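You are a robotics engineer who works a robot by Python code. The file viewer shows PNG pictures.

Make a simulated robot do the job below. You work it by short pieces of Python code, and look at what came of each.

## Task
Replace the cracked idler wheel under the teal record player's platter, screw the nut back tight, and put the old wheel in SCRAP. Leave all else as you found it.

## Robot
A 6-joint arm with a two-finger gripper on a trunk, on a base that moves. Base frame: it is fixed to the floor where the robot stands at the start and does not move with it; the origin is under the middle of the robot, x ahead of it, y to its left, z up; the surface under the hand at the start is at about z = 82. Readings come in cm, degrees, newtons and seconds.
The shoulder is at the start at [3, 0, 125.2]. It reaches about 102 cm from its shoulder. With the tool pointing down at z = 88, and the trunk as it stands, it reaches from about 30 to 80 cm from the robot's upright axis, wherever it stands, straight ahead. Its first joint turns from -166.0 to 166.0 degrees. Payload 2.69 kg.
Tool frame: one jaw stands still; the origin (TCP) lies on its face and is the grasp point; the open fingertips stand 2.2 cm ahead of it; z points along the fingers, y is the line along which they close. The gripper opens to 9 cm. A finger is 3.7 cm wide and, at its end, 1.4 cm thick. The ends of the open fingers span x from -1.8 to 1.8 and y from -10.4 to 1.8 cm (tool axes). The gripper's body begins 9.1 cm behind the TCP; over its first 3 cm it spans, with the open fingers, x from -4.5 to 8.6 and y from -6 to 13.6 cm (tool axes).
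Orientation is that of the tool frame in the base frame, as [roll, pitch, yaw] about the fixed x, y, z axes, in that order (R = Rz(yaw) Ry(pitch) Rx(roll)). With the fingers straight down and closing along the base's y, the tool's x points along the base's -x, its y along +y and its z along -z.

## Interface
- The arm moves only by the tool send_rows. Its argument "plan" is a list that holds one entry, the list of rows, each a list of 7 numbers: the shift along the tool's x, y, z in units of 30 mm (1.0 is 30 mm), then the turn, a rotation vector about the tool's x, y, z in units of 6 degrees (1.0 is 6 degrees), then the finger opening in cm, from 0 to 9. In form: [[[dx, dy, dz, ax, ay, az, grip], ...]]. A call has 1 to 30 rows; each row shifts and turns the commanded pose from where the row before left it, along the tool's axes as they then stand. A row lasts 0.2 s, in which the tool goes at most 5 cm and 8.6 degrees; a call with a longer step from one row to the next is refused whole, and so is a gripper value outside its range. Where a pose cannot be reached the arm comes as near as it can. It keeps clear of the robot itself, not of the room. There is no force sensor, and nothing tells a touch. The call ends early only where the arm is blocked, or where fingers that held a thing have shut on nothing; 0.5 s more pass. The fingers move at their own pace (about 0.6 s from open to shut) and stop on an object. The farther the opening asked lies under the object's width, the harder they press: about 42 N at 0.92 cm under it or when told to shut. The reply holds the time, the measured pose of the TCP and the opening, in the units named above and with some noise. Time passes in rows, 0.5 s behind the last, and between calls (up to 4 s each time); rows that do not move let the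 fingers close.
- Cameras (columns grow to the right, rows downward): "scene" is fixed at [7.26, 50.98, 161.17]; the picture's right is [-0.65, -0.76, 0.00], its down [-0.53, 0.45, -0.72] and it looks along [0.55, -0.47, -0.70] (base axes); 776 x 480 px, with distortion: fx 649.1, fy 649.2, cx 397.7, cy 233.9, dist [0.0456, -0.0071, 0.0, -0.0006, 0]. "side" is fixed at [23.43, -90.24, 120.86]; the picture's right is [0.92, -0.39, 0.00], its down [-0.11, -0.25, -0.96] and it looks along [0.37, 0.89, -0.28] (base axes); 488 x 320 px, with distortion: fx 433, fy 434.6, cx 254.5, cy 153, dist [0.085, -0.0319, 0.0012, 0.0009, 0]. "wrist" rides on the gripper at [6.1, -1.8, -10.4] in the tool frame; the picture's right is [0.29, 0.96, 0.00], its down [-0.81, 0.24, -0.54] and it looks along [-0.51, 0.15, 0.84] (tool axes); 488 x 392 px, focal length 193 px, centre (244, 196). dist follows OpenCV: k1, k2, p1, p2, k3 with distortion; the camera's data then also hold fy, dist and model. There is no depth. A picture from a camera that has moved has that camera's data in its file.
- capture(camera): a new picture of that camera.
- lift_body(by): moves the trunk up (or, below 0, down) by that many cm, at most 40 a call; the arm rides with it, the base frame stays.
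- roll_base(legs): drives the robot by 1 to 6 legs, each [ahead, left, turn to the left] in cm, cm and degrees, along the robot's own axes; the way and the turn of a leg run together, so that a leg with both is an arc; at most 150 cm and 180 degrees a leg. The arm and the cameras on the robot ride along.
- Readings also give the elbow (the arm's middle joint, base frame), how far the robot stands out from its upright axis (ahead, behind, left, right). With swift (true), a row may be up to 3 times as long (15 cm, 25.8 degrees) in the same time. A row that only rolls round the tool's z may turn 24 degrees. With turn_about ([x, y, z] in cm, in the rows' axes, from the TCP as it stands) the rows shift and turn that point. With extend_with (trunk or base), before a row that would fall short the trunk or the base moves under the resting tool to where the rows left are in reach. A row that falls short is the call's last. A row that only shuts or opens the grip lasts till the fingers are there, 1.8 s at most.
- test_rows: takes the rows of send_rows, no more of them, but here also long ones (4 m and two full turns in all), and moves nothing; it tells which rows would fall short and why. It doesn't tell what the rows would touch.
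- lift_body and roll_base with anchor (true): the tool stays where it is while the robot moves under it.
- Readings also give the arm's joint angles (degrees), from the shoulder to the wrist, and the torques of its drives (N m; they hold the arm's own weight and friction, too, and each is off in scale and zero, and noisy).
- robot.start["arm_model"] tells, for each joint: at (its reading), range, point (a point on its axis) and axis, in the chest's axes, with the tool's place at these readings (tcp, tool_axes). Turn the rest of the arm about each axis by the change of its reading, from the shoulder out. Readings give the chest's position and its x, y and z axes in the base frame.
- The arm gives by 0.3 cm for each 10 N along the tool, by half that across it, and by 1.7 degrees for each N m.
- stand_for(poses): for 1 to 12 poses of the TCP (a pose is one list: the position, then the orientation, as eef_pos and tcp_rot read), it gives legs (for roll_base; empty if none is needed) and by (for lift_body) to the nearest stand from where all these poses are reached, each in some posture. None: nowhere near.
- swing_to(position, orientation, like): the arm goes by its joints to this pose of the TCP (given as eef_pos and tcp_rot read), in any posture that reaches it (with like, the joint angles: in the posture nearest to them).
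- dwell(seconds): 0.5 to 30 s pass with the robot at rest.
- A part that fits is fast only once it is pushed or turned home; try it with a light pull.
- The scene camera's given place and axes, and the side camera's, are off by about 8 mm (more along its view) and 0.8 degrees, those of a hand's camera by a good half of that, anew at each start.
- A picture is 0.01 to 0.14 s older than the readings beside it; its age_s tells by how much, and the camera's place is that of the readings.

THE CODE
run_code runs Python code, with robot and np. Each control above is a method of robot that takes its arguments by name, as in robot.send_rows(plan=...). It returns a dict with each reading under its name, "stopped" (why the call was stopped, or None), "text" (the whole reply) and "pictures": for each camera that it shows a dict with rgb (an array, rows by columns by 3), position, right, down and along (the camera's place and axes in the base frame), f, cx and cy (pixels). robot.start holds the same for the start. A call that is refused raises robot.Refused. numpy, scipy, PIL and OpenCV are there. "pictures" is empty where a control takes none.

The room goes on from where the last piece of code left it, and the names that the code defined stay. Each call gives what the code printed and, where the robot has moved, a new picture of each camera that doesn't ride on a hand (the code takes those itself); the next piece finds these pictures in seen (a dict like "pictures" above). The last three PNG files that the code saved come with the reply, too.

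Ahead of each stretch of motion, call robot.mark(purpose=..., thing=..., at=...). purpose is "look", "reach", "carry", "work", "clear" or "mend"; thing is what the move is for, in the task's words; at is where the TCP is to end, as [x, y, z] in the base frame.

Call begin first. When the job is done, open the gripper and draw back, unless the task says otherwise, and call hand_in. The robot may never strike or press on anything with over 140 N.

Request:
begin()

```text
The code runs in /workdir/runs/start0.
time: 0.0
eef_pos: [56.44, -25.55, 107.62]
tcp_rot: [179.9, -0.1, -180.0]
finger_gap: 9.01
joint angles: [25.5, 39.1, 0.0, 93.6, 0.0, 47.1, -25.6]
joint torques: [1.3, -27.9, -1.84, -10.15, 0.13, -0.1, -0.21]
elbow: [28.76, -12.17, 154.04]
trunk travel left (down, up): [-32.1, 21.9]
robot x, y, heading: [-0.14, 0.13, 0.2]
stands out: [62.6, 27.0, 27.0, 36.2]
chest position: [0.42, -0.2, 125.1]
chest axes: [[1.0, 0.0, -0.0032], [0.0, 1.0, 0.0014], [0.0032, -0.0014, 1.0]]
at 0 s; pictures: scene, side
```

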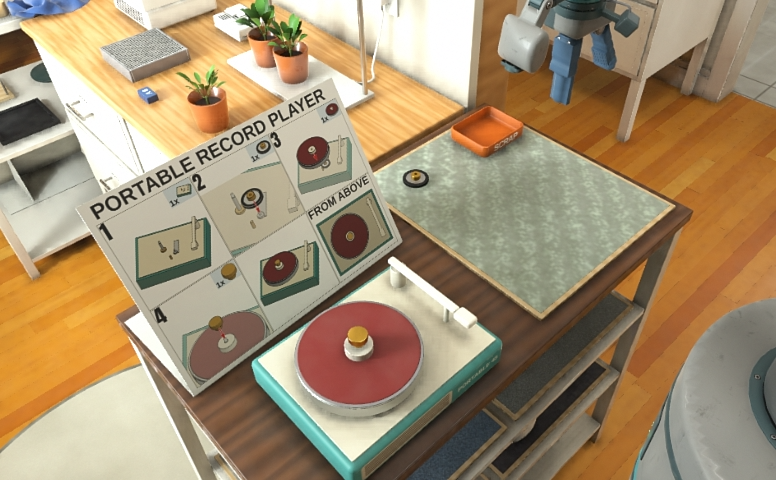

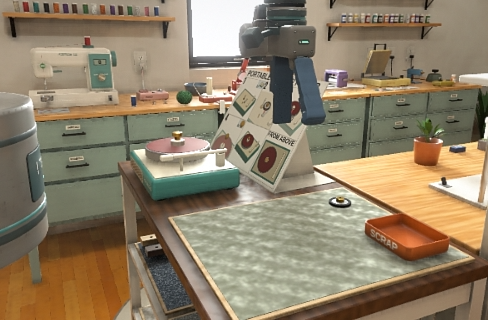

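```python
import cv2, os
from PIL import Image
print(robot.start.keys())
print(robot.start['arm_model'])
P=robot.start['pictures']
for k,v in P.items():
    print(k,{a:b for a,b in v.items() if a!='rgb'})
def crop(img,x0,y0,x1,y1,s,name):
    c=img[y0:y1,x0:x1]
    c=cv2.resize(c,None,fx=s,fy=s,interpolation=cv2.INTER_CUBIC)
    Image.fromarray(c).save(name)
w=robot.capture(camera='wrist')
print(w['text'])
W0=w['pictures']['wrist']
print({a:b for a,b in W0.items() if a!='rgb'})
crop(W0['rgb'],0,0,488,392,2,'w.png')
crop(P['scene']['rgb'],70,70,410,400,3.5,'a.png')
crop(P['scene']['rgb'],240,240,520,480,4,'b.png')
```

```text
dict_keys(['stopped', 'text', 'time', 'eef_pos', 'tcp_rot', 'finger_gap', 'joint angles', 'joint torques', 'elbow', 'trunk travel left (down, up)', 'robot x, y, heading', 'stands out', 'chest position', 'chest axes', 'pictures', 'arm_model'])
{'at': [25.55, 39.1, 0.0, 93.63, 0.04, 47.15, -25.58], 'range': [[-164.0, 164.0], [-84.0, 118.0], [0.0, 0.0], [2.0, 147.0], [-164.0, 164.0], [-115.0, 115.0], [-172.0, 172.0]], 'point': [[2.65, 0.15, -17.24], [2.6, 0.17, 0.08], [9.49, -3.13, 9.55], [28.35, -12.14, 29.16], [38.73, -17.1, 23.98], [55.66, -25.19, 6.77], [55.69, -25.2, -0.23]], 'axis': [[0.0032, -0.0014, -1.0], [0.4313, 0.9022, 0.0002], [0.0, 0.0, 0.0], [0.4313, 0.9022, 0.0002], [0.6649, -0.3177, -0.676], [0.4317, 0.902, 0.0007], [0.0054, -0.0018, -1.0]], 'slides': [False, False, False, False, False, False, False], 'tcp': [55.78, -25.24, -17.03], 'tool_axes': [[-1.0, -0.0001, -0.0054], [0.0, 1.0, -0.0018], [0.0054, -0.0018, -1.0]]}
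scene {'position': array([  7.26,  50.98, 161.17]), 'right': array([-0.6491, -0.7607,  0.    ]), 'down': array([-0.5308,  0.4529, -0.7163]), 'along': array([ 0.545 , -0.465 , -0.6977]), 'f': 649.1, 'cx': 397.7, 'cy': 233.9, 'fy': 649.2, 'dist': array([ 0.0456, -0.0071,  0.    , -0.0006,  0.    ]), 'model': 'radial', 'age_s': 0.069}
wrist {'position': array([ 50.31, -27.34, 118.04]), 'right': array([-2.874e-01,  9.578e-01,  8.000e-04]), 'down': array([0.8092, 0.2424, 0.5352]), 'along': array([ 0.5125,  0.1544, -0.8448]), 'f': 192.6, 'cx': 244.0, 'cy': 196.0, 'age_s': 0.054}
side {'position': array([ 23.43, -90.24, 120.86]), 'right': array([ 0.9209, -0.3898,  0.    ]), 'down': array([-0.1074, -0.2537, -0.9613]), 'along': array([ 0.3747,  0.8853, -0.2754]), 'f': 433.0, 'cx': 254.5, 'cy': 153.0, 'fy': 434.6, 'dist': array([ 0.085 , -0.0319,  0.0012,  0.0009,  0.    ]), 'model': 'radial', 'age_s': 0.111}
taken
{'position': array([ 50.31, -27.34, 118.04]), 'right': array([-2.874e-01,  9.578e-01,  8.000e-04]), 'down': array([0.8092, 0.2424, 0.5352]), 'along': array([ 0.5125,  0.1544, -0.8448]), 'f': 192.6, 'cx': 244.0, 'cy': 196.0, 'age_s': 0.054}
at 0 s; pictures: w.png, a.png, b.png
```

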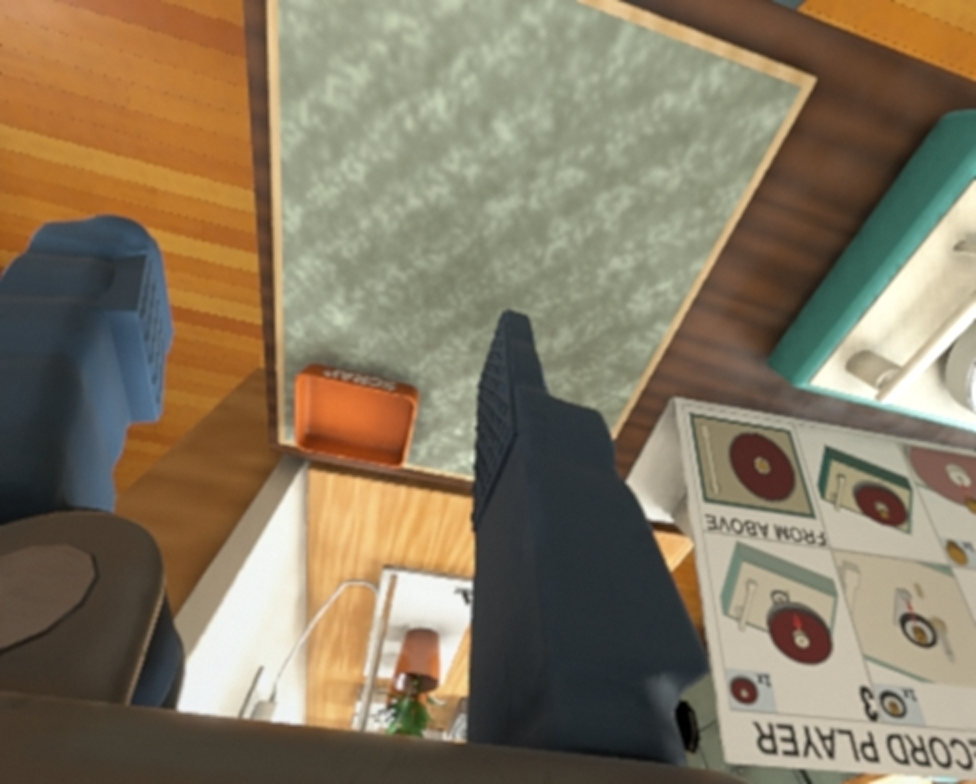

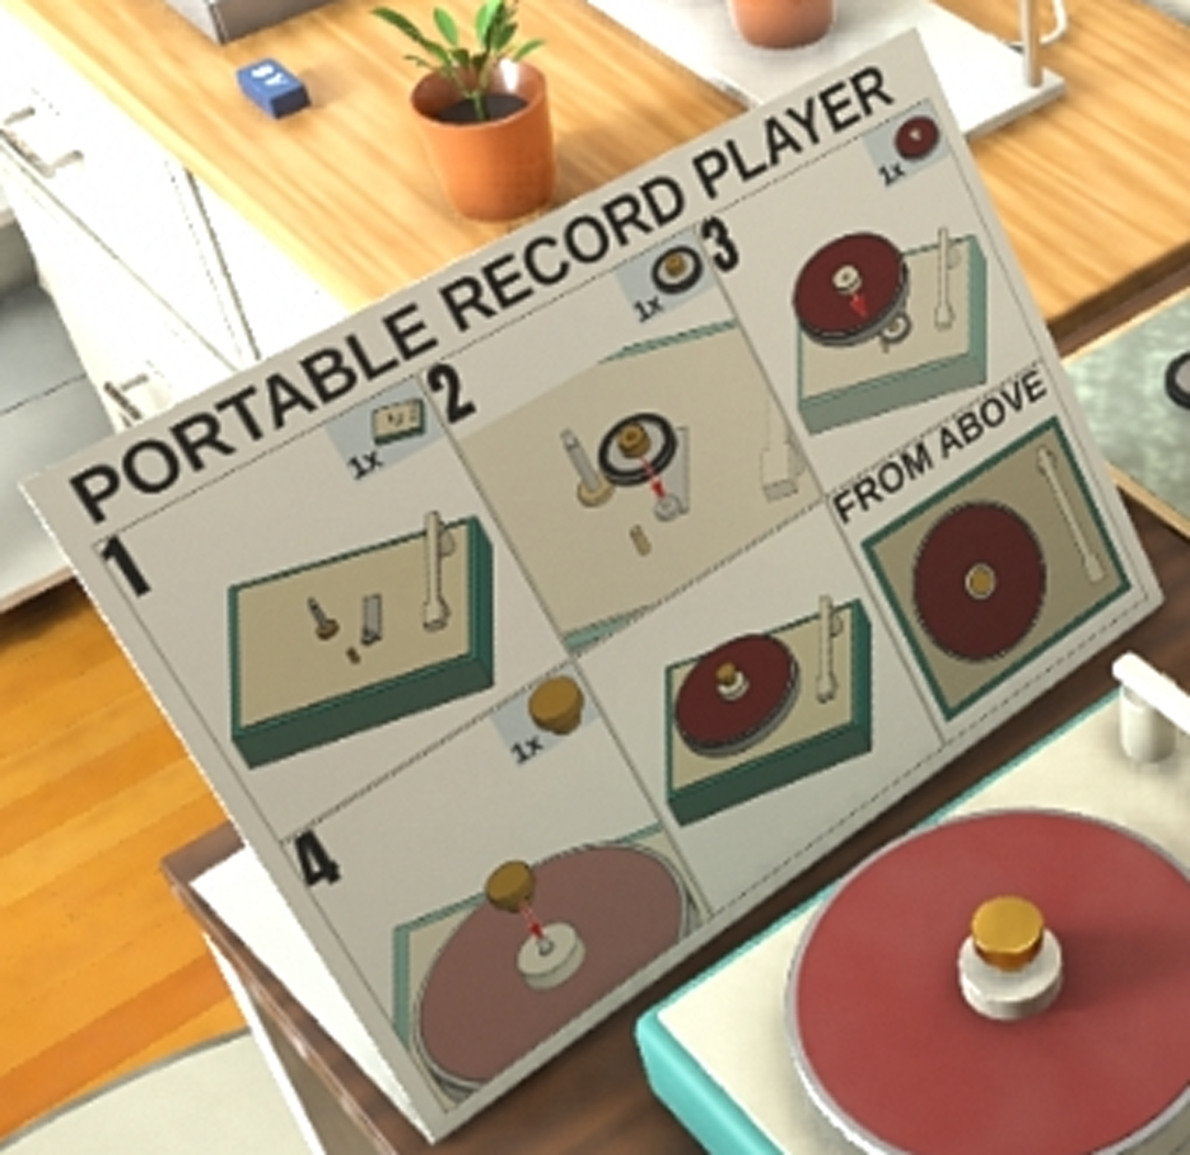

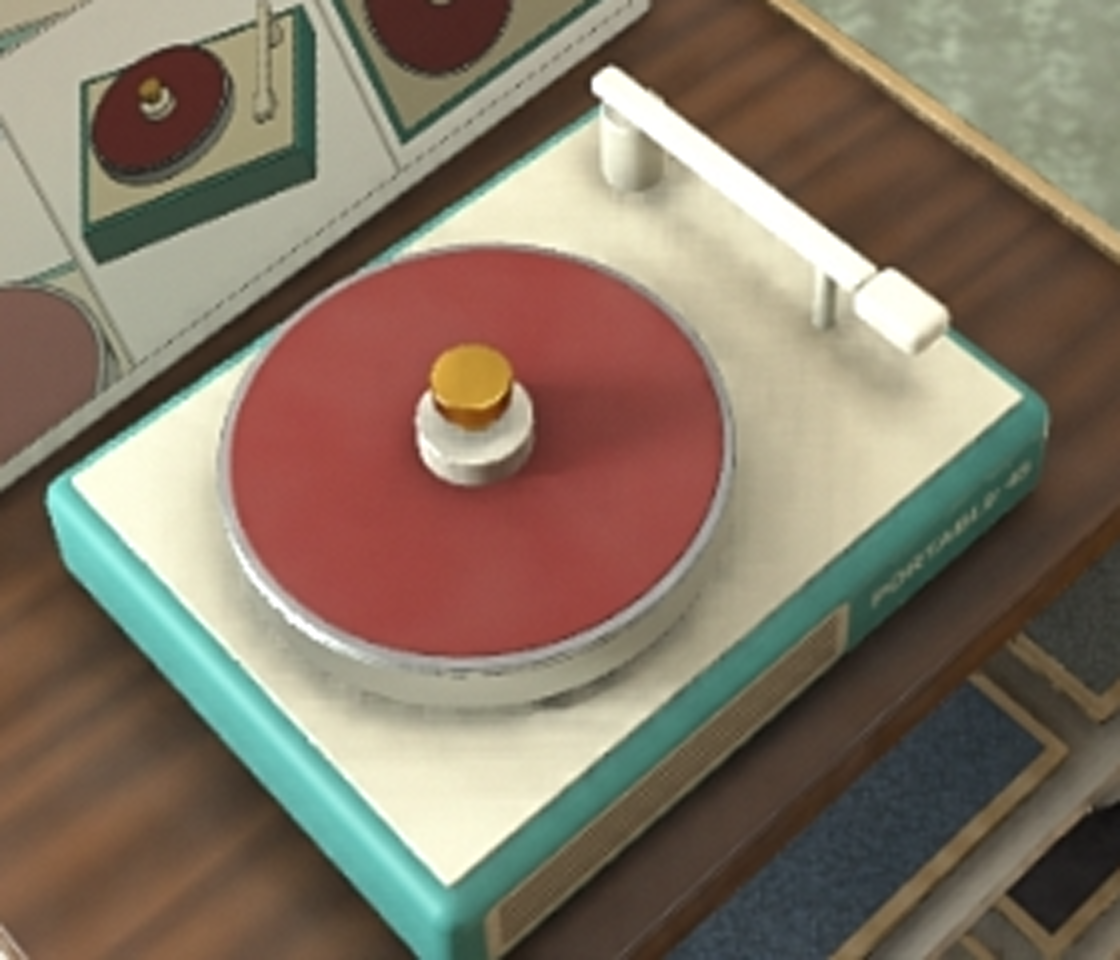

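```python
def avg(cam,n=6):
    ims=[];
    for i in range(n):
        r=robot.capture(camera=cam); p=r['pictures'][cam]; ims.append(p['rgb'].astype(float))
    p=dict(p); p['rgb']=np.clip(np.mean(ims,0),0,255).astype(np.uint8); return p
S0=avg('scene'); D0=avg('side'); W0=avg('wrist')
def cropg(img,x0,y0,x1,y1,s,name,step=10,pts=None):
    c=img[y0:y1,x0:x1]
    c=cv2.resize(c,None,fx=s,fy=s,interpolation=cv2.INTER_CUBIC).copy()
    for x in range((x0//step+1)*step,x1,step):
        X=int((x-x0+0.5)*s); cv2.line(c,(X,0),(X,8),(255,255,0),1); cv2.putText(c,str(x),(X-12,20),cv2.FONT_HERSHEY_SIMPLEX,0.4,(0,255,255),1)
    for y in range((y0//step+1)*step,y1,step):
        Y=int((y-y0+0.5)*s); cv2.line(c,(0,Y),(8,Y),(255,255,0),1); cv2.putText(c,str(y),(10,Y+4),cv2.FONT_HERSHEY_SIMPLEX,0.4,(0,255,255),1)
    if pts is not None:
        for u,v in pts:
            cv2.circle(c,(int(round((u-x0+0.5)*s)),int(round((v-y0+0.5)*s))),1,(0,255,0),-1)
    Image.fromarray(c).save(name)
cropg(D0['rgb'],120,115,250,205,9,'a.png')
cropg(D0['rgb'],310,180,460,270,8,'b.png')
cropg(S0['rgb'],390,95,535,200,8,'c.png')
```

```text
at 0 s; pictures: a.png, b.png, c.png
```

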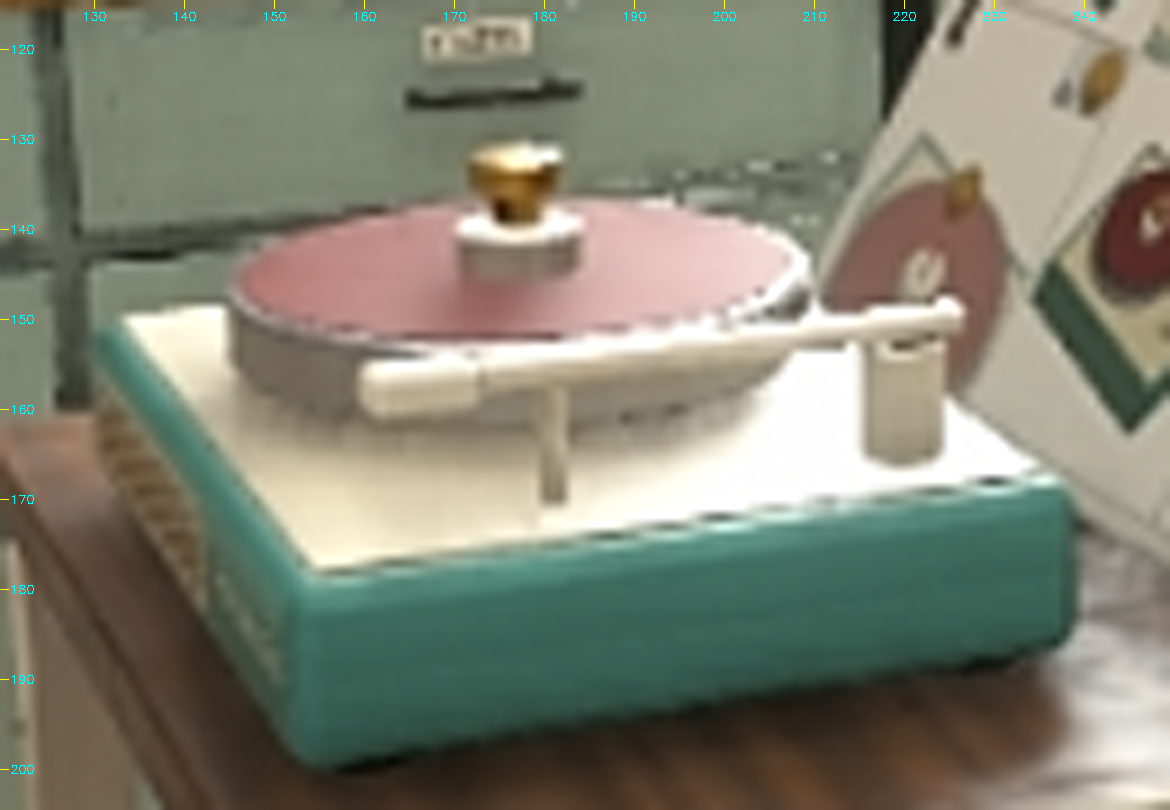

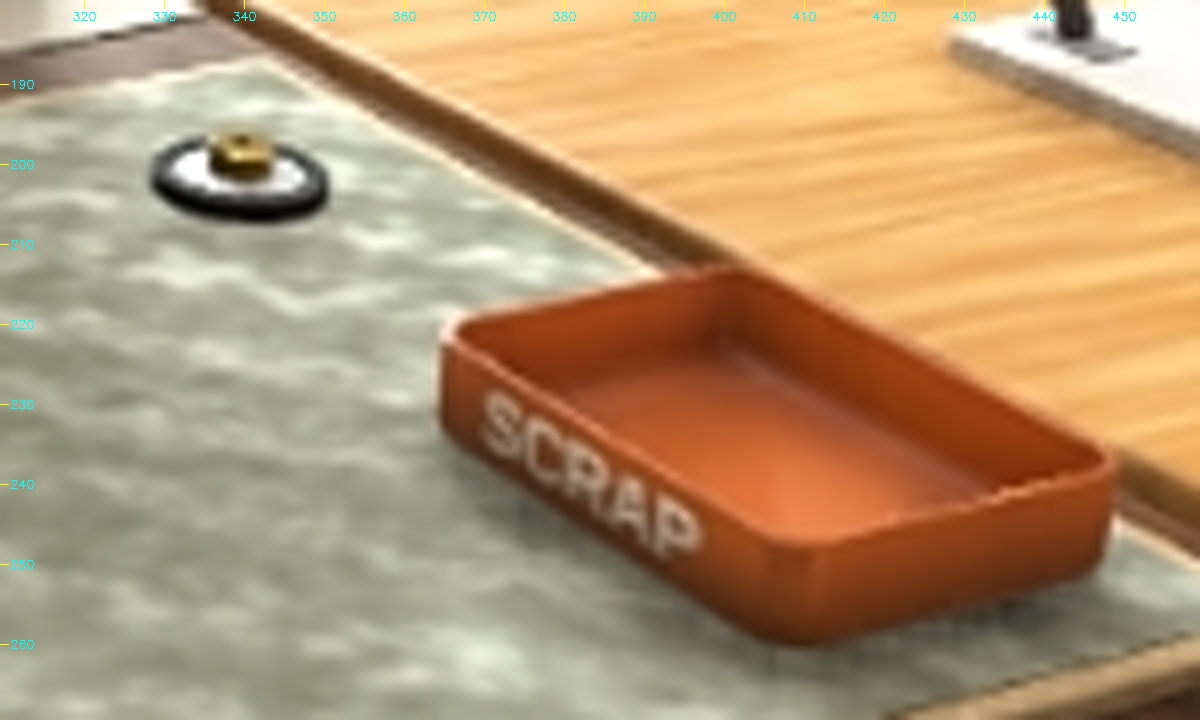

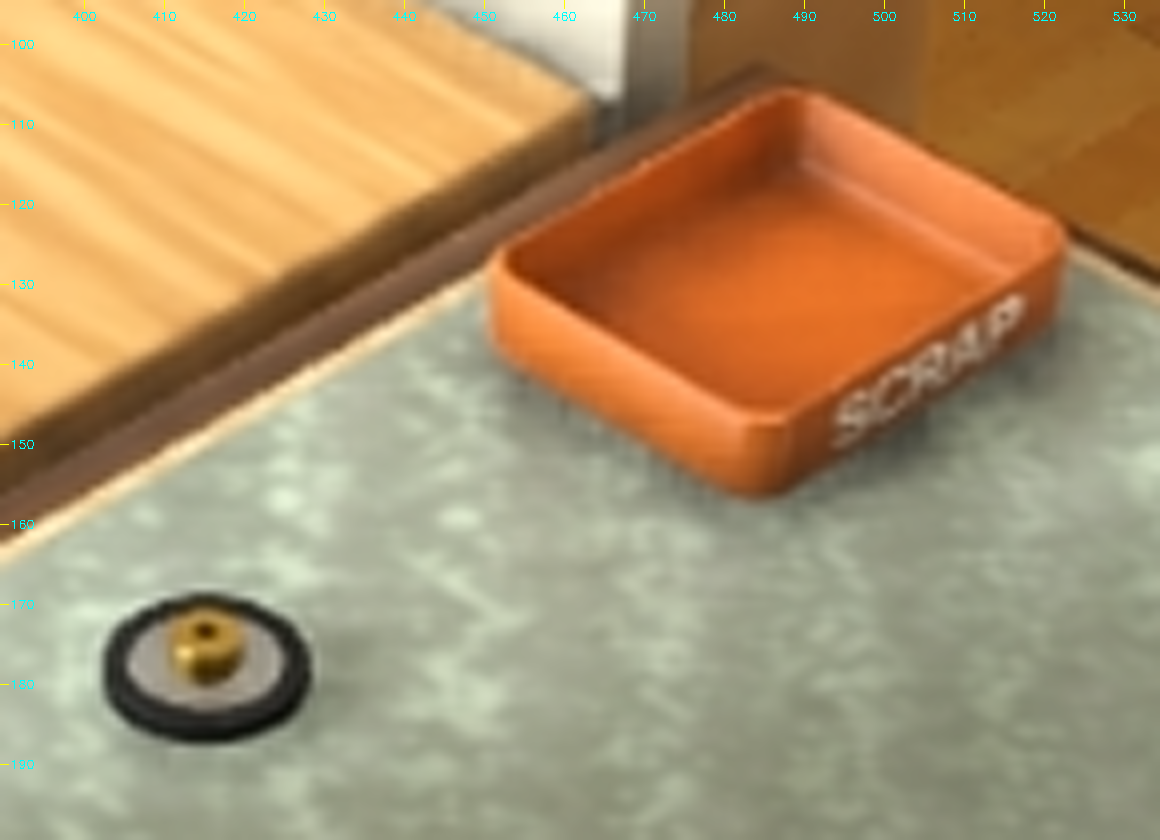

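```python
from scipy.spatial.transform import Rotation as Rot
from scipy.optimize import least_squares
np.set_printoptions(precision=3,suppress=True,linewidth=150)
def camR(c):
    M=np.array([c['right'],c['down'],c['along']],float)
    U,_,Vt=np.linalg.svd(M); return U@Vt
def Kd(c):
    K=np.array([[c['f'],0,c['cx']],[0,c.get('fy',c['f']),c['cy']],[0,0,1.]])
    return K,np.array(c.get('dist',np.zeros(5)),float)
def ray(c,uv):
    K,d=Kd(c)
    n=cv2.undistortPoints(np.array([[uv]],float),K,d)[0,0]
    v=camR(c).T@np.array([n[0],n[1],1]); return np.array(c['position'],float),v/np.linalg.norm(v)
def proj(c,X):
    K,d=Kd(c); X=np.atleast_2d(np.array(X,float))
    Y=(X-c['position'])@camR(c).T
    return cv2.projectPoints(Y,np.zeros(3),np.zeros(3),K,d)[0][:,0]
def onz(c,uv,z):
    o,v=ray(c,uv); return o+v*(z-o[2])/v[2]
def tri(obs):
    A=np.zeros((3,3));b=np.zeros(3)
    rs=[ray(c,uv) for c,uv in obs]
    for o,v in rs:
        M=np.eye(3)-np.outer(v,v);A+=M;b+=M@o
    X=np.linalg.solve(A,b)
    return X,[round(float(np.linalg.norm(np.cross(X-o,v))),2) for o,v in rs]
print('nut top',tri([(S0,(357.5,334)),(D0,(176.7,131.8))]))
print('wheel top',tri([(S0,(415.1,173.5)),(D0,(339.7,197.2))]))
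print('mat corner',tri([(S0,(541,319)),(D0,(167,218)),(W0,(408,38.5))]))
print('mat corner',tri([(S0,(541,319)),(D0,(167,218))]))
print('tray', tri([(S0,(486.5,125.5)),(D0,(405,228))]))
print('deck corner',tri([(S0,(495,339)),(D0,(154,177.5))]))
print('deck corner',tri([(S0,(352.5,461)),(D0,(133,149.5))]))
cropg(S0['rgb'],330,310,390,375,16,'a.png',5)
cropg(S0['rgb'],200,140,310,255,9,'b.png')
cropg(S0['rgb'],480,0,660,120,6,'c.png')
```

```text
nut top (array([48.6  , 22.268, 94.391]), [0.22, 0.22])
wheel top (array([ 77.207, -13.091,  84.307]), [0.24, 0.24])
mat corner (array([39.62 , -5.874, 82.773]), [0.57, 0.38, 0.26])
mat corner (array([39.702, -5.656, 82.814]), [0.45, 0.45])
tray (array([ 78.051, -32.948,  85.56 ]), [0.32, 0.32])
deck corner (array([39.338,  5.693, 88.147]), [0.39, 0.39])
deck corner (array([38.161, 31.393, 88.281]), [0.27, 0.27])
at 0 s; pictures: a.png, b.png, c.png
```

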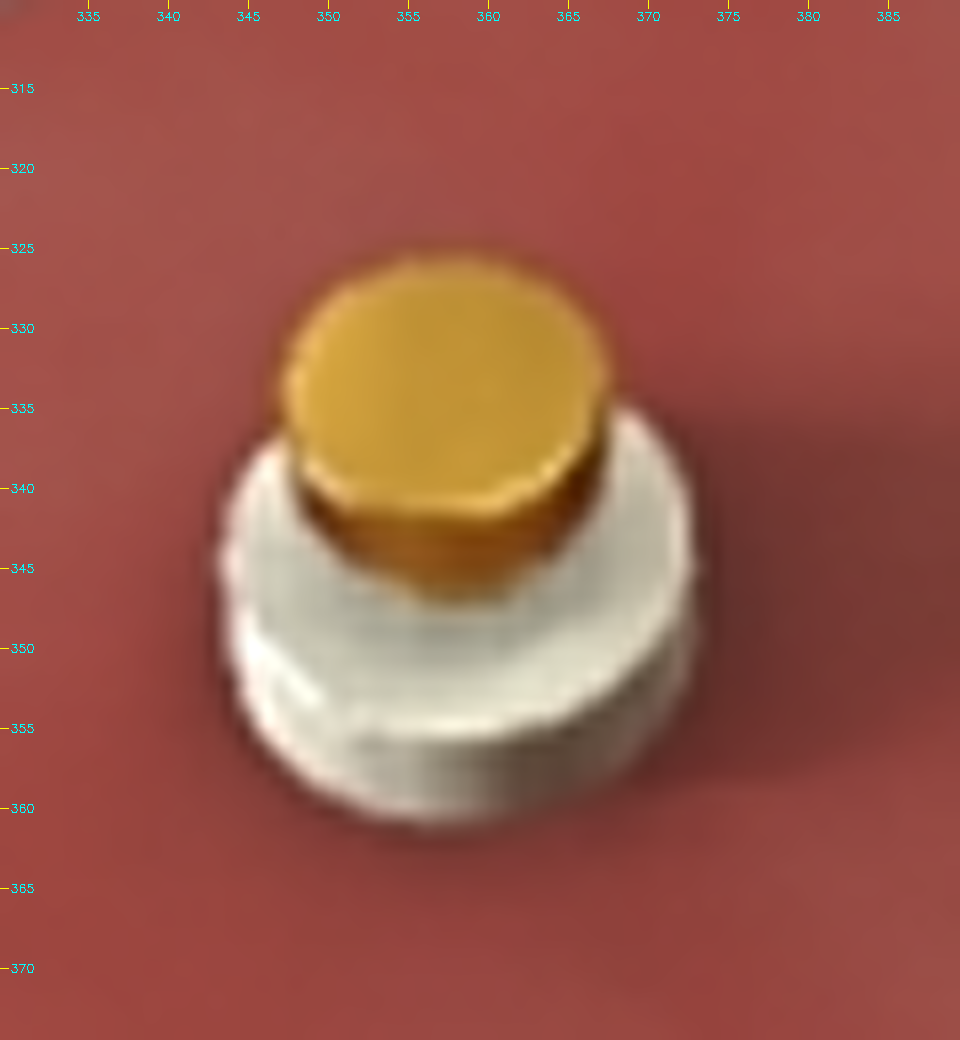

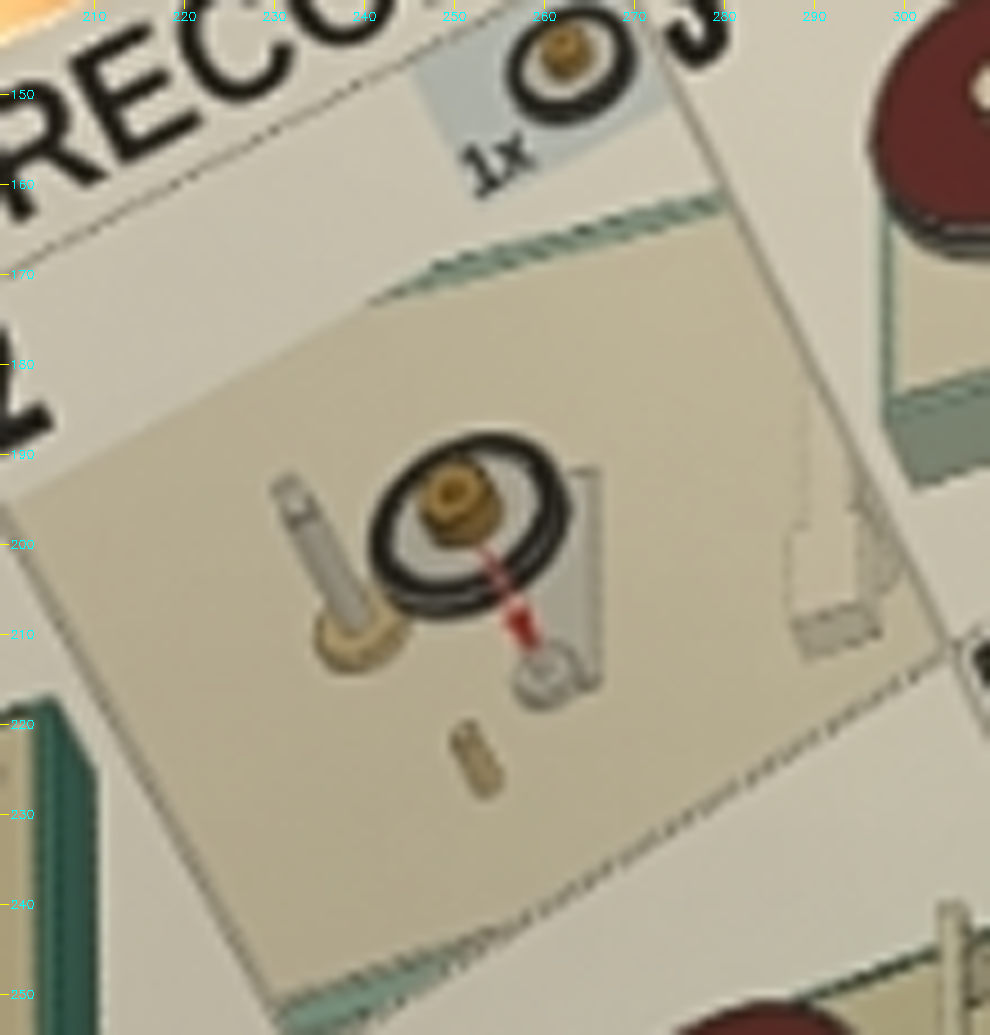

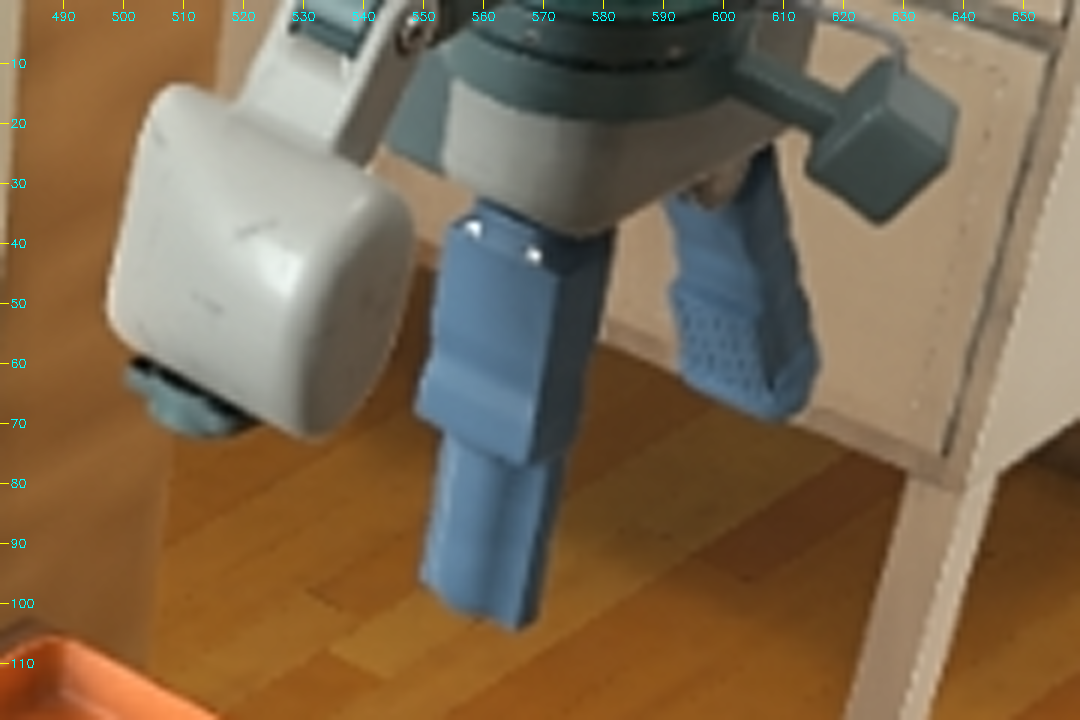

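```python
def Rof(r): return Rot.from_euler('xyz',r,degrees=True).as_matrix()
st=robot.start
p0=np.array(st['eef_pos']);R0=Rof(st['tcp_rot'])
pts=np.array([[0,0,0],[0,0,2.2],[1.8,0,2.2],[-1.8,0,2.2],[1.8,1.8,2.2],[-1.8,1.8,2.2],[0,-9,2.2],[0,-9,0],[0,13.6,-9.1],[6.1,-1.8,-10.4]])
X=p0+pts@R0.T
cropg(D0['rgb'],220,0,350,135,7,'a.png',pts=proj(D0,X))
cropg(S0['rgb'],480,0,660,120,6,'c.png',pts=proj(S0,X))
cropg(W0['rgb'],0,0,488,392,2.4,'b.png',50,pts=proj(W0,X[:8]))
print(proj(D0,X),proj(S0,X),proj(W0,X[:8]))
print('manual top right',tri([(S0,(331.5,78)),(D0,(272,62)),(W0,(362,382))]))
print('manual top right',tri([(S0,(331.5,78)),(W0,(362,382))]))
print('manual top left',tri([(S0,(76,207)),(D0,(252,66))]))
print('manual bot right',tri([(S0,(402,242)),(D0,(275,192)),(W0,(337,198))]))
print('manual bot left',onz(S0,(194,396),82.5))
```

```text
[[285.168 110.108]
 [284.874 122.919]
 [275.337 123.778]
 [294.247 122.072]
 [270.829 121.73 ]
 [289.418 120.098]
 [311.659 134.432]
 [312.242 120.16 ]
 [254.014  50.565]
 [256.429  47.298]] [[569.632  87.363]
 [566.959  99.815]
 [576.245 104.675]
 [557.857  95.048]
 [568.713 108.963]
 [550.331  99.172]
 [602.919  79.726]
 [606.048  67.439]
 [517.09   63.213]
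 [627.744  34.109]] [[243.131 193.123]
 [243.289 177.363]
 [250.814 154.746]
 [236.691 197.191]
 [275.405 161.874]
 [258.558 202.691]
 [112.483 142.133]
 [ 89.904 153.861]]
manual top right (array([ 74.263,   2.335, 111.675]), [3.02, 6.73, 6.87])
manual top right (array([ 82.121,   0.687, 108.296]), [0.43, 0.43])
manual top left (array([ 78.077,  42.042, 108.537]), [0.7, 0.7])
manual bot right (array([66.694, -0.835, 82.423]), [0.1, 0.13, 0.2])
manual bot left [62.583 40.569 82.5  ]
at 0 s; pictures: a.png, c.png, b.png
```

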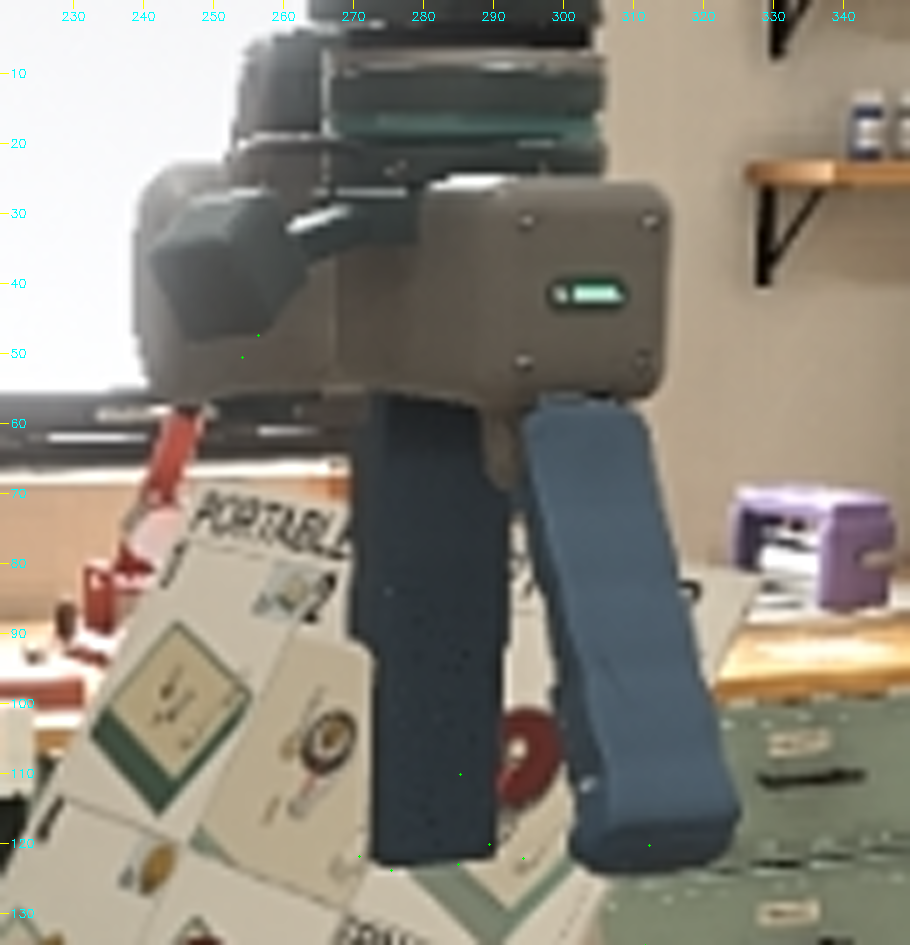

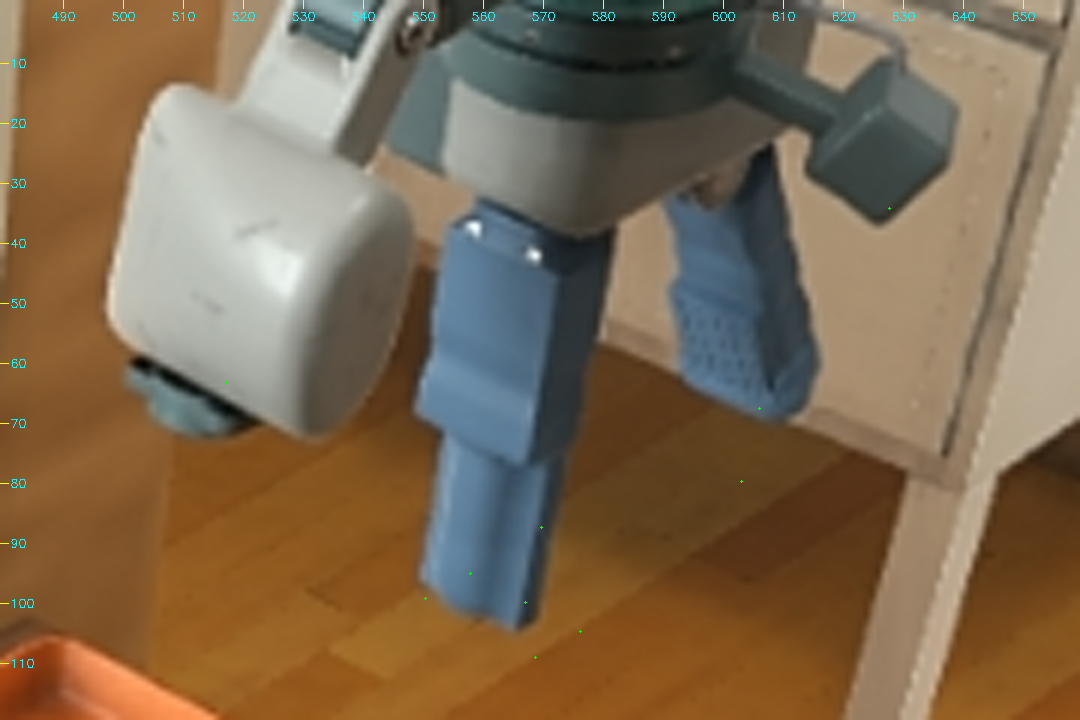

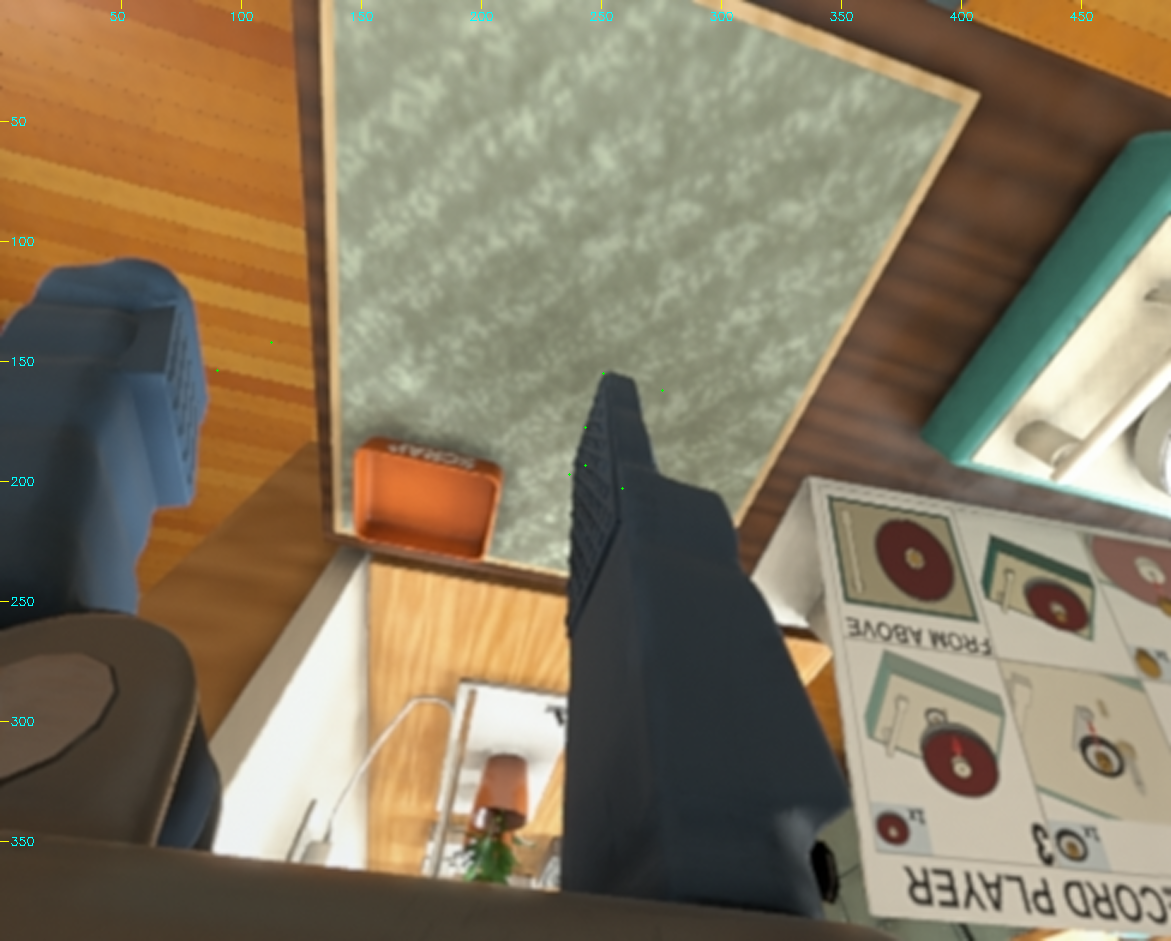

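```python
from scipy.spatial.transform import Slerp
from scipy.interpolate import CubicSpline, PchipInterpolator
def Rpsi(psi): return Rot.from_euler('z',psi,degrees=True).as_matrix()@np.diag([-1.,1,-1])
def psi_of(R): return np.degrees(np.arctan2(-R[0,1],R[1,1]))
CMD={'p':p0.copy(),'R':Rpsi(0),'psi':0.,'g':9.}
LOG=[]; VIEWS=[]
def rows_from(poses,start=None):
    p=CMD['p'].copy();R=CMD['R'].copy();rows=[]
    for (q,psi,g) in poses:
        Rn=Rpsi(psi)
        d=R.T@(np.array(q)-p)/3; a=Rot.from_matrix(R.T@Rn).as_rotvec(degrees=True)/6
        rows.append([*map(float,d),*map(float,a),float(g)]); p=np.array(q,float);R=Rn
    return rows
def show(r):
    R=Rof(r['tcp_rot'])
    print('t',r['time'],'pos',r['eef_pos'],'rot',r['tcp_rot'],'gap',r['finger_gap'],'stop',r['stopped'])
    print('   err',np.array(r['eef_pos'])-CMD['p'],'rot err',Rot.from_matrix(R@CMD['R'].T).as_rotvec(degrees=True),'q',r['joint angles'],'tau',r['joint torques'])
def run(poses):
    global LAST
    for i in range(0,len(poses),30):
        ch=poses[i:i+30]
        r=robot.send_rows(plan=[rows_from(ch)])
        CMD.update(p=np.array(ch[-1][0],float),R=Rpsi(ch[-1][1]),psi=ch[-1][1],g=ch[-1][2])
        LAST=r; LOG.append((dict(CMD),{k:v for k,v in r.items() if k!='pictures'})); show(r)
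        if r['stopped']: print(r['text']); break
    return r
def path(wps,v=4.0,w=8.0,blend=3.0,ease=True):
    # wps: list of (pos,psi,grip); rounded corners, eased ends
    K=[np.r_[CMD['p'],CMD['psi'],CMD['g']]]+[np.r_[a,b,c] for a,b,c in wps]
    pts=[K[0]]
    for i in range(1,len(K)-1):
        a,b,c=K[i-1],K[i],K[i+1]
        la=np.linalg.norm((b-a)[:3]);lc=np.linalg.norm((c-b)[:3])
        fa=min(blend/max(la,1e-6),0.45);fc=min(blend/max(lc,1e-6),0.45)
        s=b+(a-b)*fa;e=b+(c-b)*fc
        for t in np.linspace(0,1,12): pts.append((1-t)**2*s+2*t*(1-t)*b+t*t*e)
    pts.append(K[-1]);pts=np.array(pts)
    d=np.diff(pts,axis=0);cost=np.maximum(np.linalg.norm(d[:,:3],axis=1)/v,np.abs(d[:,3])/w)+1e-9
    s=np.r_[0,np.cumsum(cost)];T=s[-1]
    n=1
    while True:
        sp=np.array([min(1,(i+1)/2.5,(n-i)/3.0) if ease else 1 for i in range(n)])
        if sp.sum()>=T: break
        n+=1
    ss=np.cumsum(sp)/sp.sum()*T
    out=np.array([np.interp(ss,s,pts[:,k]) for k in range(5)]).T
    return [(o[:3],float(o[3]),float(o[4])) for o in out]
def view(name=None,n=3,fixed=True):
    c=avg('wrist',n); c['tp']=np.array(LAST['eef_pos']);c['tR']=Rof(LAST['tcp_rot']);c['cp']=CMD['p'].copy();c['cR']=CMD['R'].copy();c['gap']=LAST['finger_gap']
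    if fixed: c['S']=avg('scene',n);c['D']=avg('side',n)
    VIEWS.append(c)
    if name: cropg(c['rgb'],0,0,488,392,2.4,name,50)
    return c
LAST=st
W0['tp']=p0;W0['tR']=R0;W0['cp']=p0;W0['cR']=Rpsi(0);W0['S']=S0;W0['D']=D0;W0['gap']=9;VIEWS.append(W0)
NUT=np.array([48.6,22.27,94.4])
psi0=-138
tgt=NUT+Rpsi(psi0)[:,1]*1.9; tgt[2]=101
PL=path([(np.r_[tgt[:2],106.5],psi0,4.5),(tgt,psi0,4.5)],blend=4)
for q in PL: print(q)
print(robot.test_rows(plan=[rows_from(PL)])['text'])
```

```text
(array([ 56.295, -24.529, 107.595]), -3.0357834230977816, 8.90100706229029)
(array([ 56.006, -22.487, 107.546]), -9.107350269293347, 8.703021186870869)
(array([ 55.645, -19.935, 107.484]), -16.6968088270378, 8.455538842596594)
(array([ 55.284, -17.383, 107.423]), -24.286267384782253, 8.208056498322318)
(array([ 54.923, -14.831, 107.361]), -31.87572594252671, 7.960574154048042)
(array([ 54.561, -12.278, 107.3  ]), -39.465184500271164, 7.713091809773767)
(array([ 54.2  ,  -9.726, 107.238]), -47.05464305801562, 7.465609465499491)
(array([ 53.839,  -7.174, 107.177]), -54.64410161576007, 7.218127121225216)
(array([ 53.478,  -4.621, 107.115]), -62.233560173504515, 6.97064477695094)
(array([ 53.116,  -2.069, 107.053]), -69.82301873124898, 6.723162432676665)
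(array([ 52.755,   0.483, 106.992]), -77.41247728899343, 6.475680088402388)
(array([ 52.394,   3.035, 106.93 ]), -85.0019358467379, 6.228197744128113)
(array([ 52.033,   5.588, 106.869]), -92.59139440448233, 5.980715399853837)
(array([ 51.671,   8.14 , 106.807]), -100.18085296222678, 5.733233055579562)
(array([ 51.31 ,  10.692, 106.745]), -107.77031151997124, 5.485750711305286)
(array([ 50.949,  13.244, 106.684]), -115.3597700777157, 5.238268367031011)
(array([ 50.588,  15.797, 106.622]), -122.94922863546016, 4.990786022756734)
(array([ 50.226,  18.349, 106.453]), -130.5386871754453, 4.743303679061566)
(array([ 49.888,  20.743, 104.783]), -137.6580061377801, 4.51115197376804)
(array([ 49.871,  20.858, 102.265]), -138.0, 4.5)
(array([ 49.871,  20.858, 101.   ]), -138.0, 4.5)
every row is in reach
at 0 s; pictures: scene, side
```

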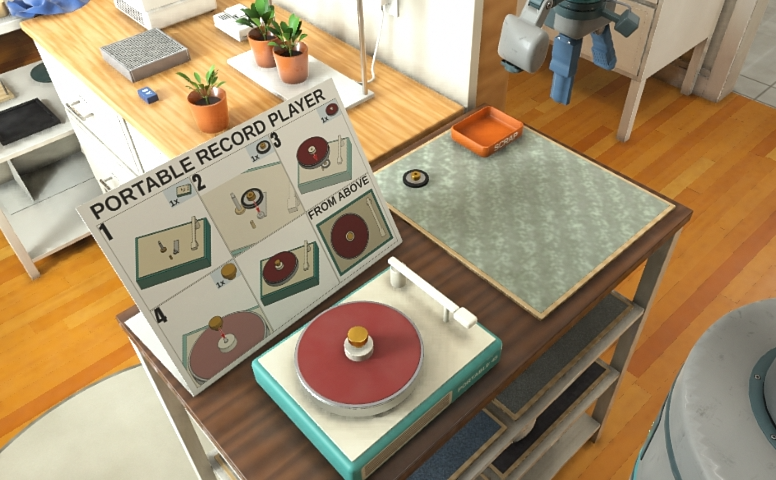

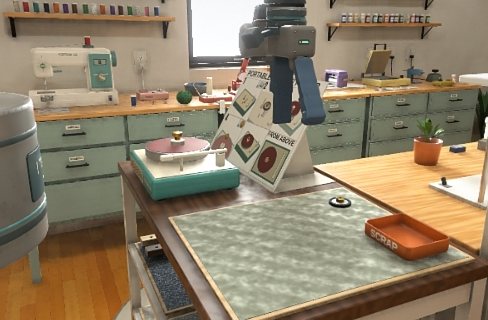

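```python
robot.mark(purpose='reach',thing='the nut',at=[49.6,21.2,95.5])
run(path([([51.7,8.1,106.8],-100,5.7)]))
V1=view('a.png')
run(path([(np.r_[tgt[:2],105.5],psi0,4.5),(tgt,psi0,4.5)],blend=4))
V2=view('b.png')
```

```text
t 4.2 pos [51.63, 8.34, 106.94] rot [-179.9, 0.2, 80.1] gap 5.79 stop None
   err [-0.07  0.24  0.14] rot err [-0.18   0.133  0.1  ] q [-9.8, 29.6, 0.0, 113.6, -0.3, 36.8, 109.9] tau [1.5, -23.43, -1.71, -8.81, 0.11, -0.2, -0.26]
t 6.2 pos [49.97, 20.99, 101.07] rot [179.9, 0.1, 42.0] gap 4.67 stop None
   err [0.099 0.132 0.07 ] rot err [-0.141  0.007  0.   ] q [-24.3, 37.9, 0.0, 110.3, -0.3, 31.8, 162.5] tau [1.77, -26.0, -1.91, -7.94, 0.14, -0.18, -0.27]
at 6 s; pictures: scene, side, a.png, b.png
```

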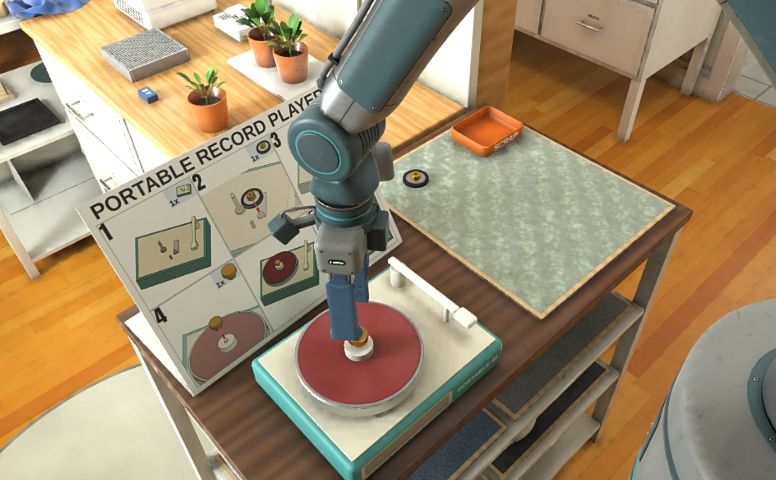

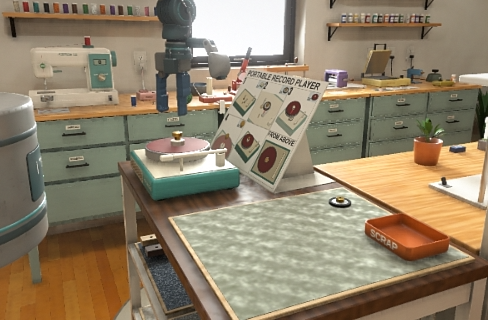

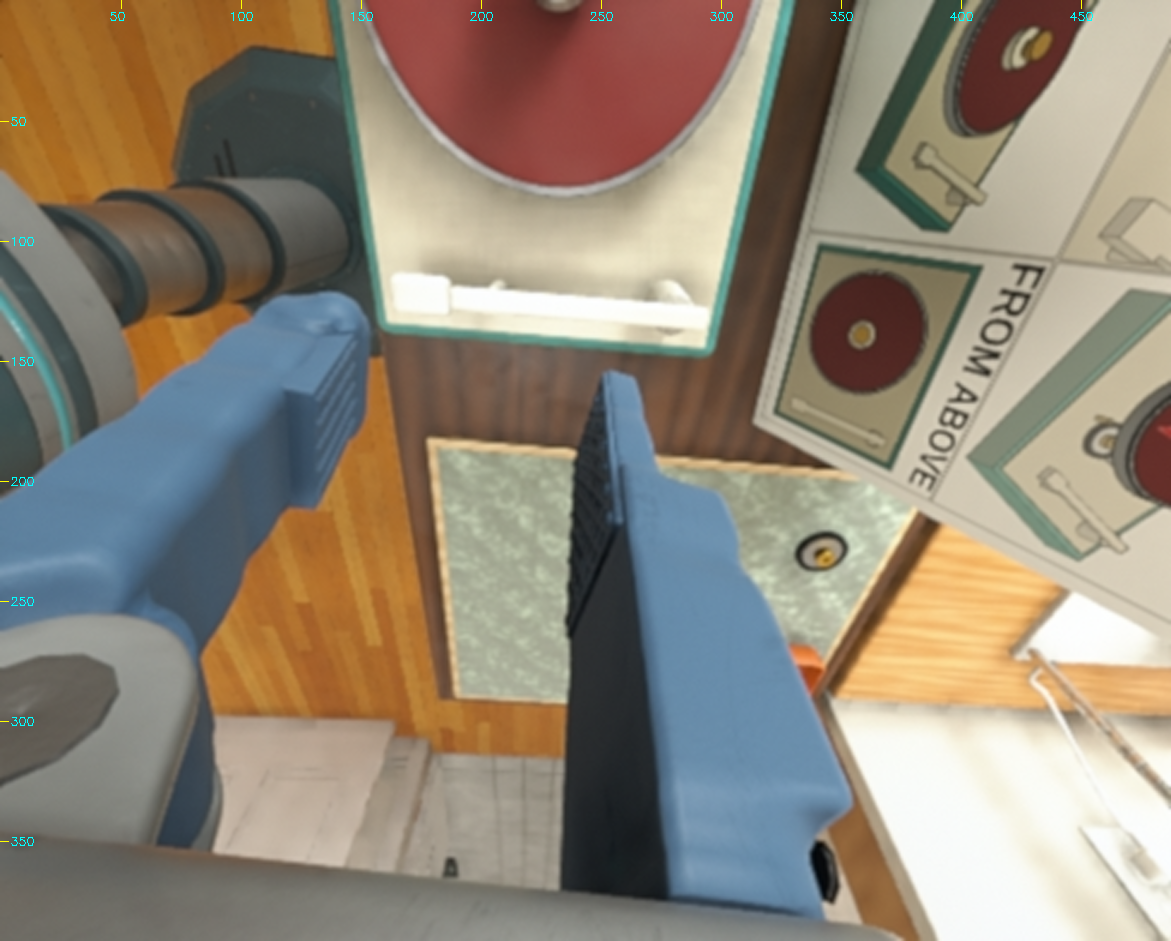

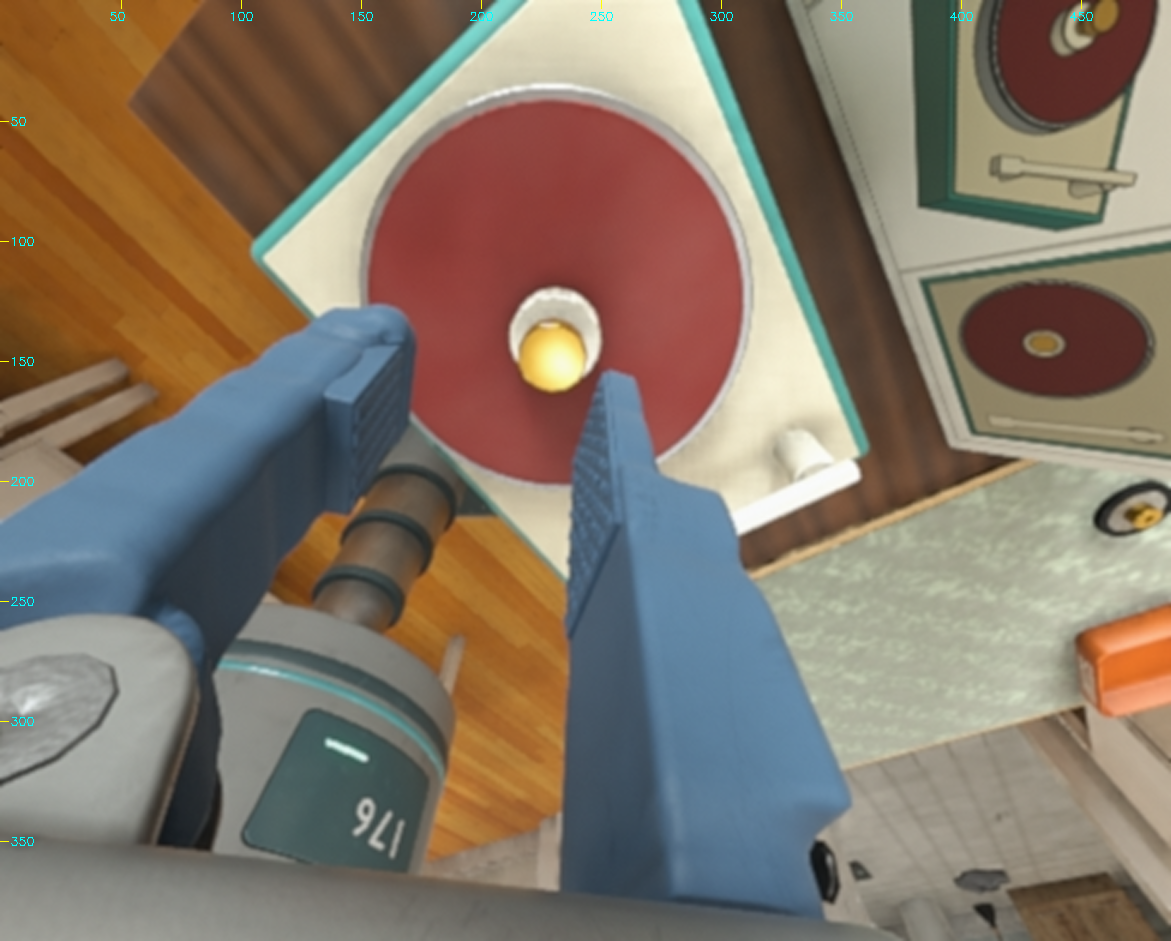

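```python
for i in range(4):
    r=robot.capture(camera='wrist'); c=r['pictures']['wrist']; print(r.keys(),c['position'],c['along'],c['age_s'])
for V in VIEWS:
    print(V['tR'].T@(V['position']-V['tp']), (camR(V)@V['tR']).ravel())
print(tri([(V2,(229.5,149.5)),(S0,(357.5,333.5)),(D0,(176.7,131.8))]))
print(onz(V2,(229.5,149.5),94.4))
cropg(V2['D']['rgb'],140,50,220,160,9,'a.png')
cropg(V2['rgb'],130,100,290,270,6,'b.png')
```

```text
dict_keys(['stopped', 'text', 'taken', 'pictures']) [ 53.18  26.68 111.45] [-0.281 -0.461 -0.842] 0.047
dict_keys(['stopped', 'text', 'taken', 'pictures']) [ 53.18  26.68 111.45] [-0.281 -0.461 -0.842] 0.047
dict_keys(['stopped', 'text', 'taken', 'pictures']) [ 53.18  26.68 111.45] [-0.281 -0.461 -0.842] 0.047
dict_keys(['stopped', 'text', 'taken', 'pictures']) [ 53.18  26.68 111.45] [-0.281 -0.461 -0.842] 0.047
[  6.148  -1.772 -10.412] [ 0.287  0.958  0.001 -0.808  0.243 -0.536 -0.514  0.153  0.844]
[  6.138  -1.806 -10.428] [ 0.288  0.958 -0.002 -0.808  0.242 -0.537 -0.514  0.156  0.844]
[  6.175  -2.062 -10.394] [ 0.287  0.958  0.002 -0.808  0.243 -0.537 -0.515  0.153  0.843]
(array([48.754, 22.27 , 94.325]), [0.21, 0.2, 0.34])
[48.981 22.338 94.4  ]
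at 6 s; pictures: a.png, b.png
```

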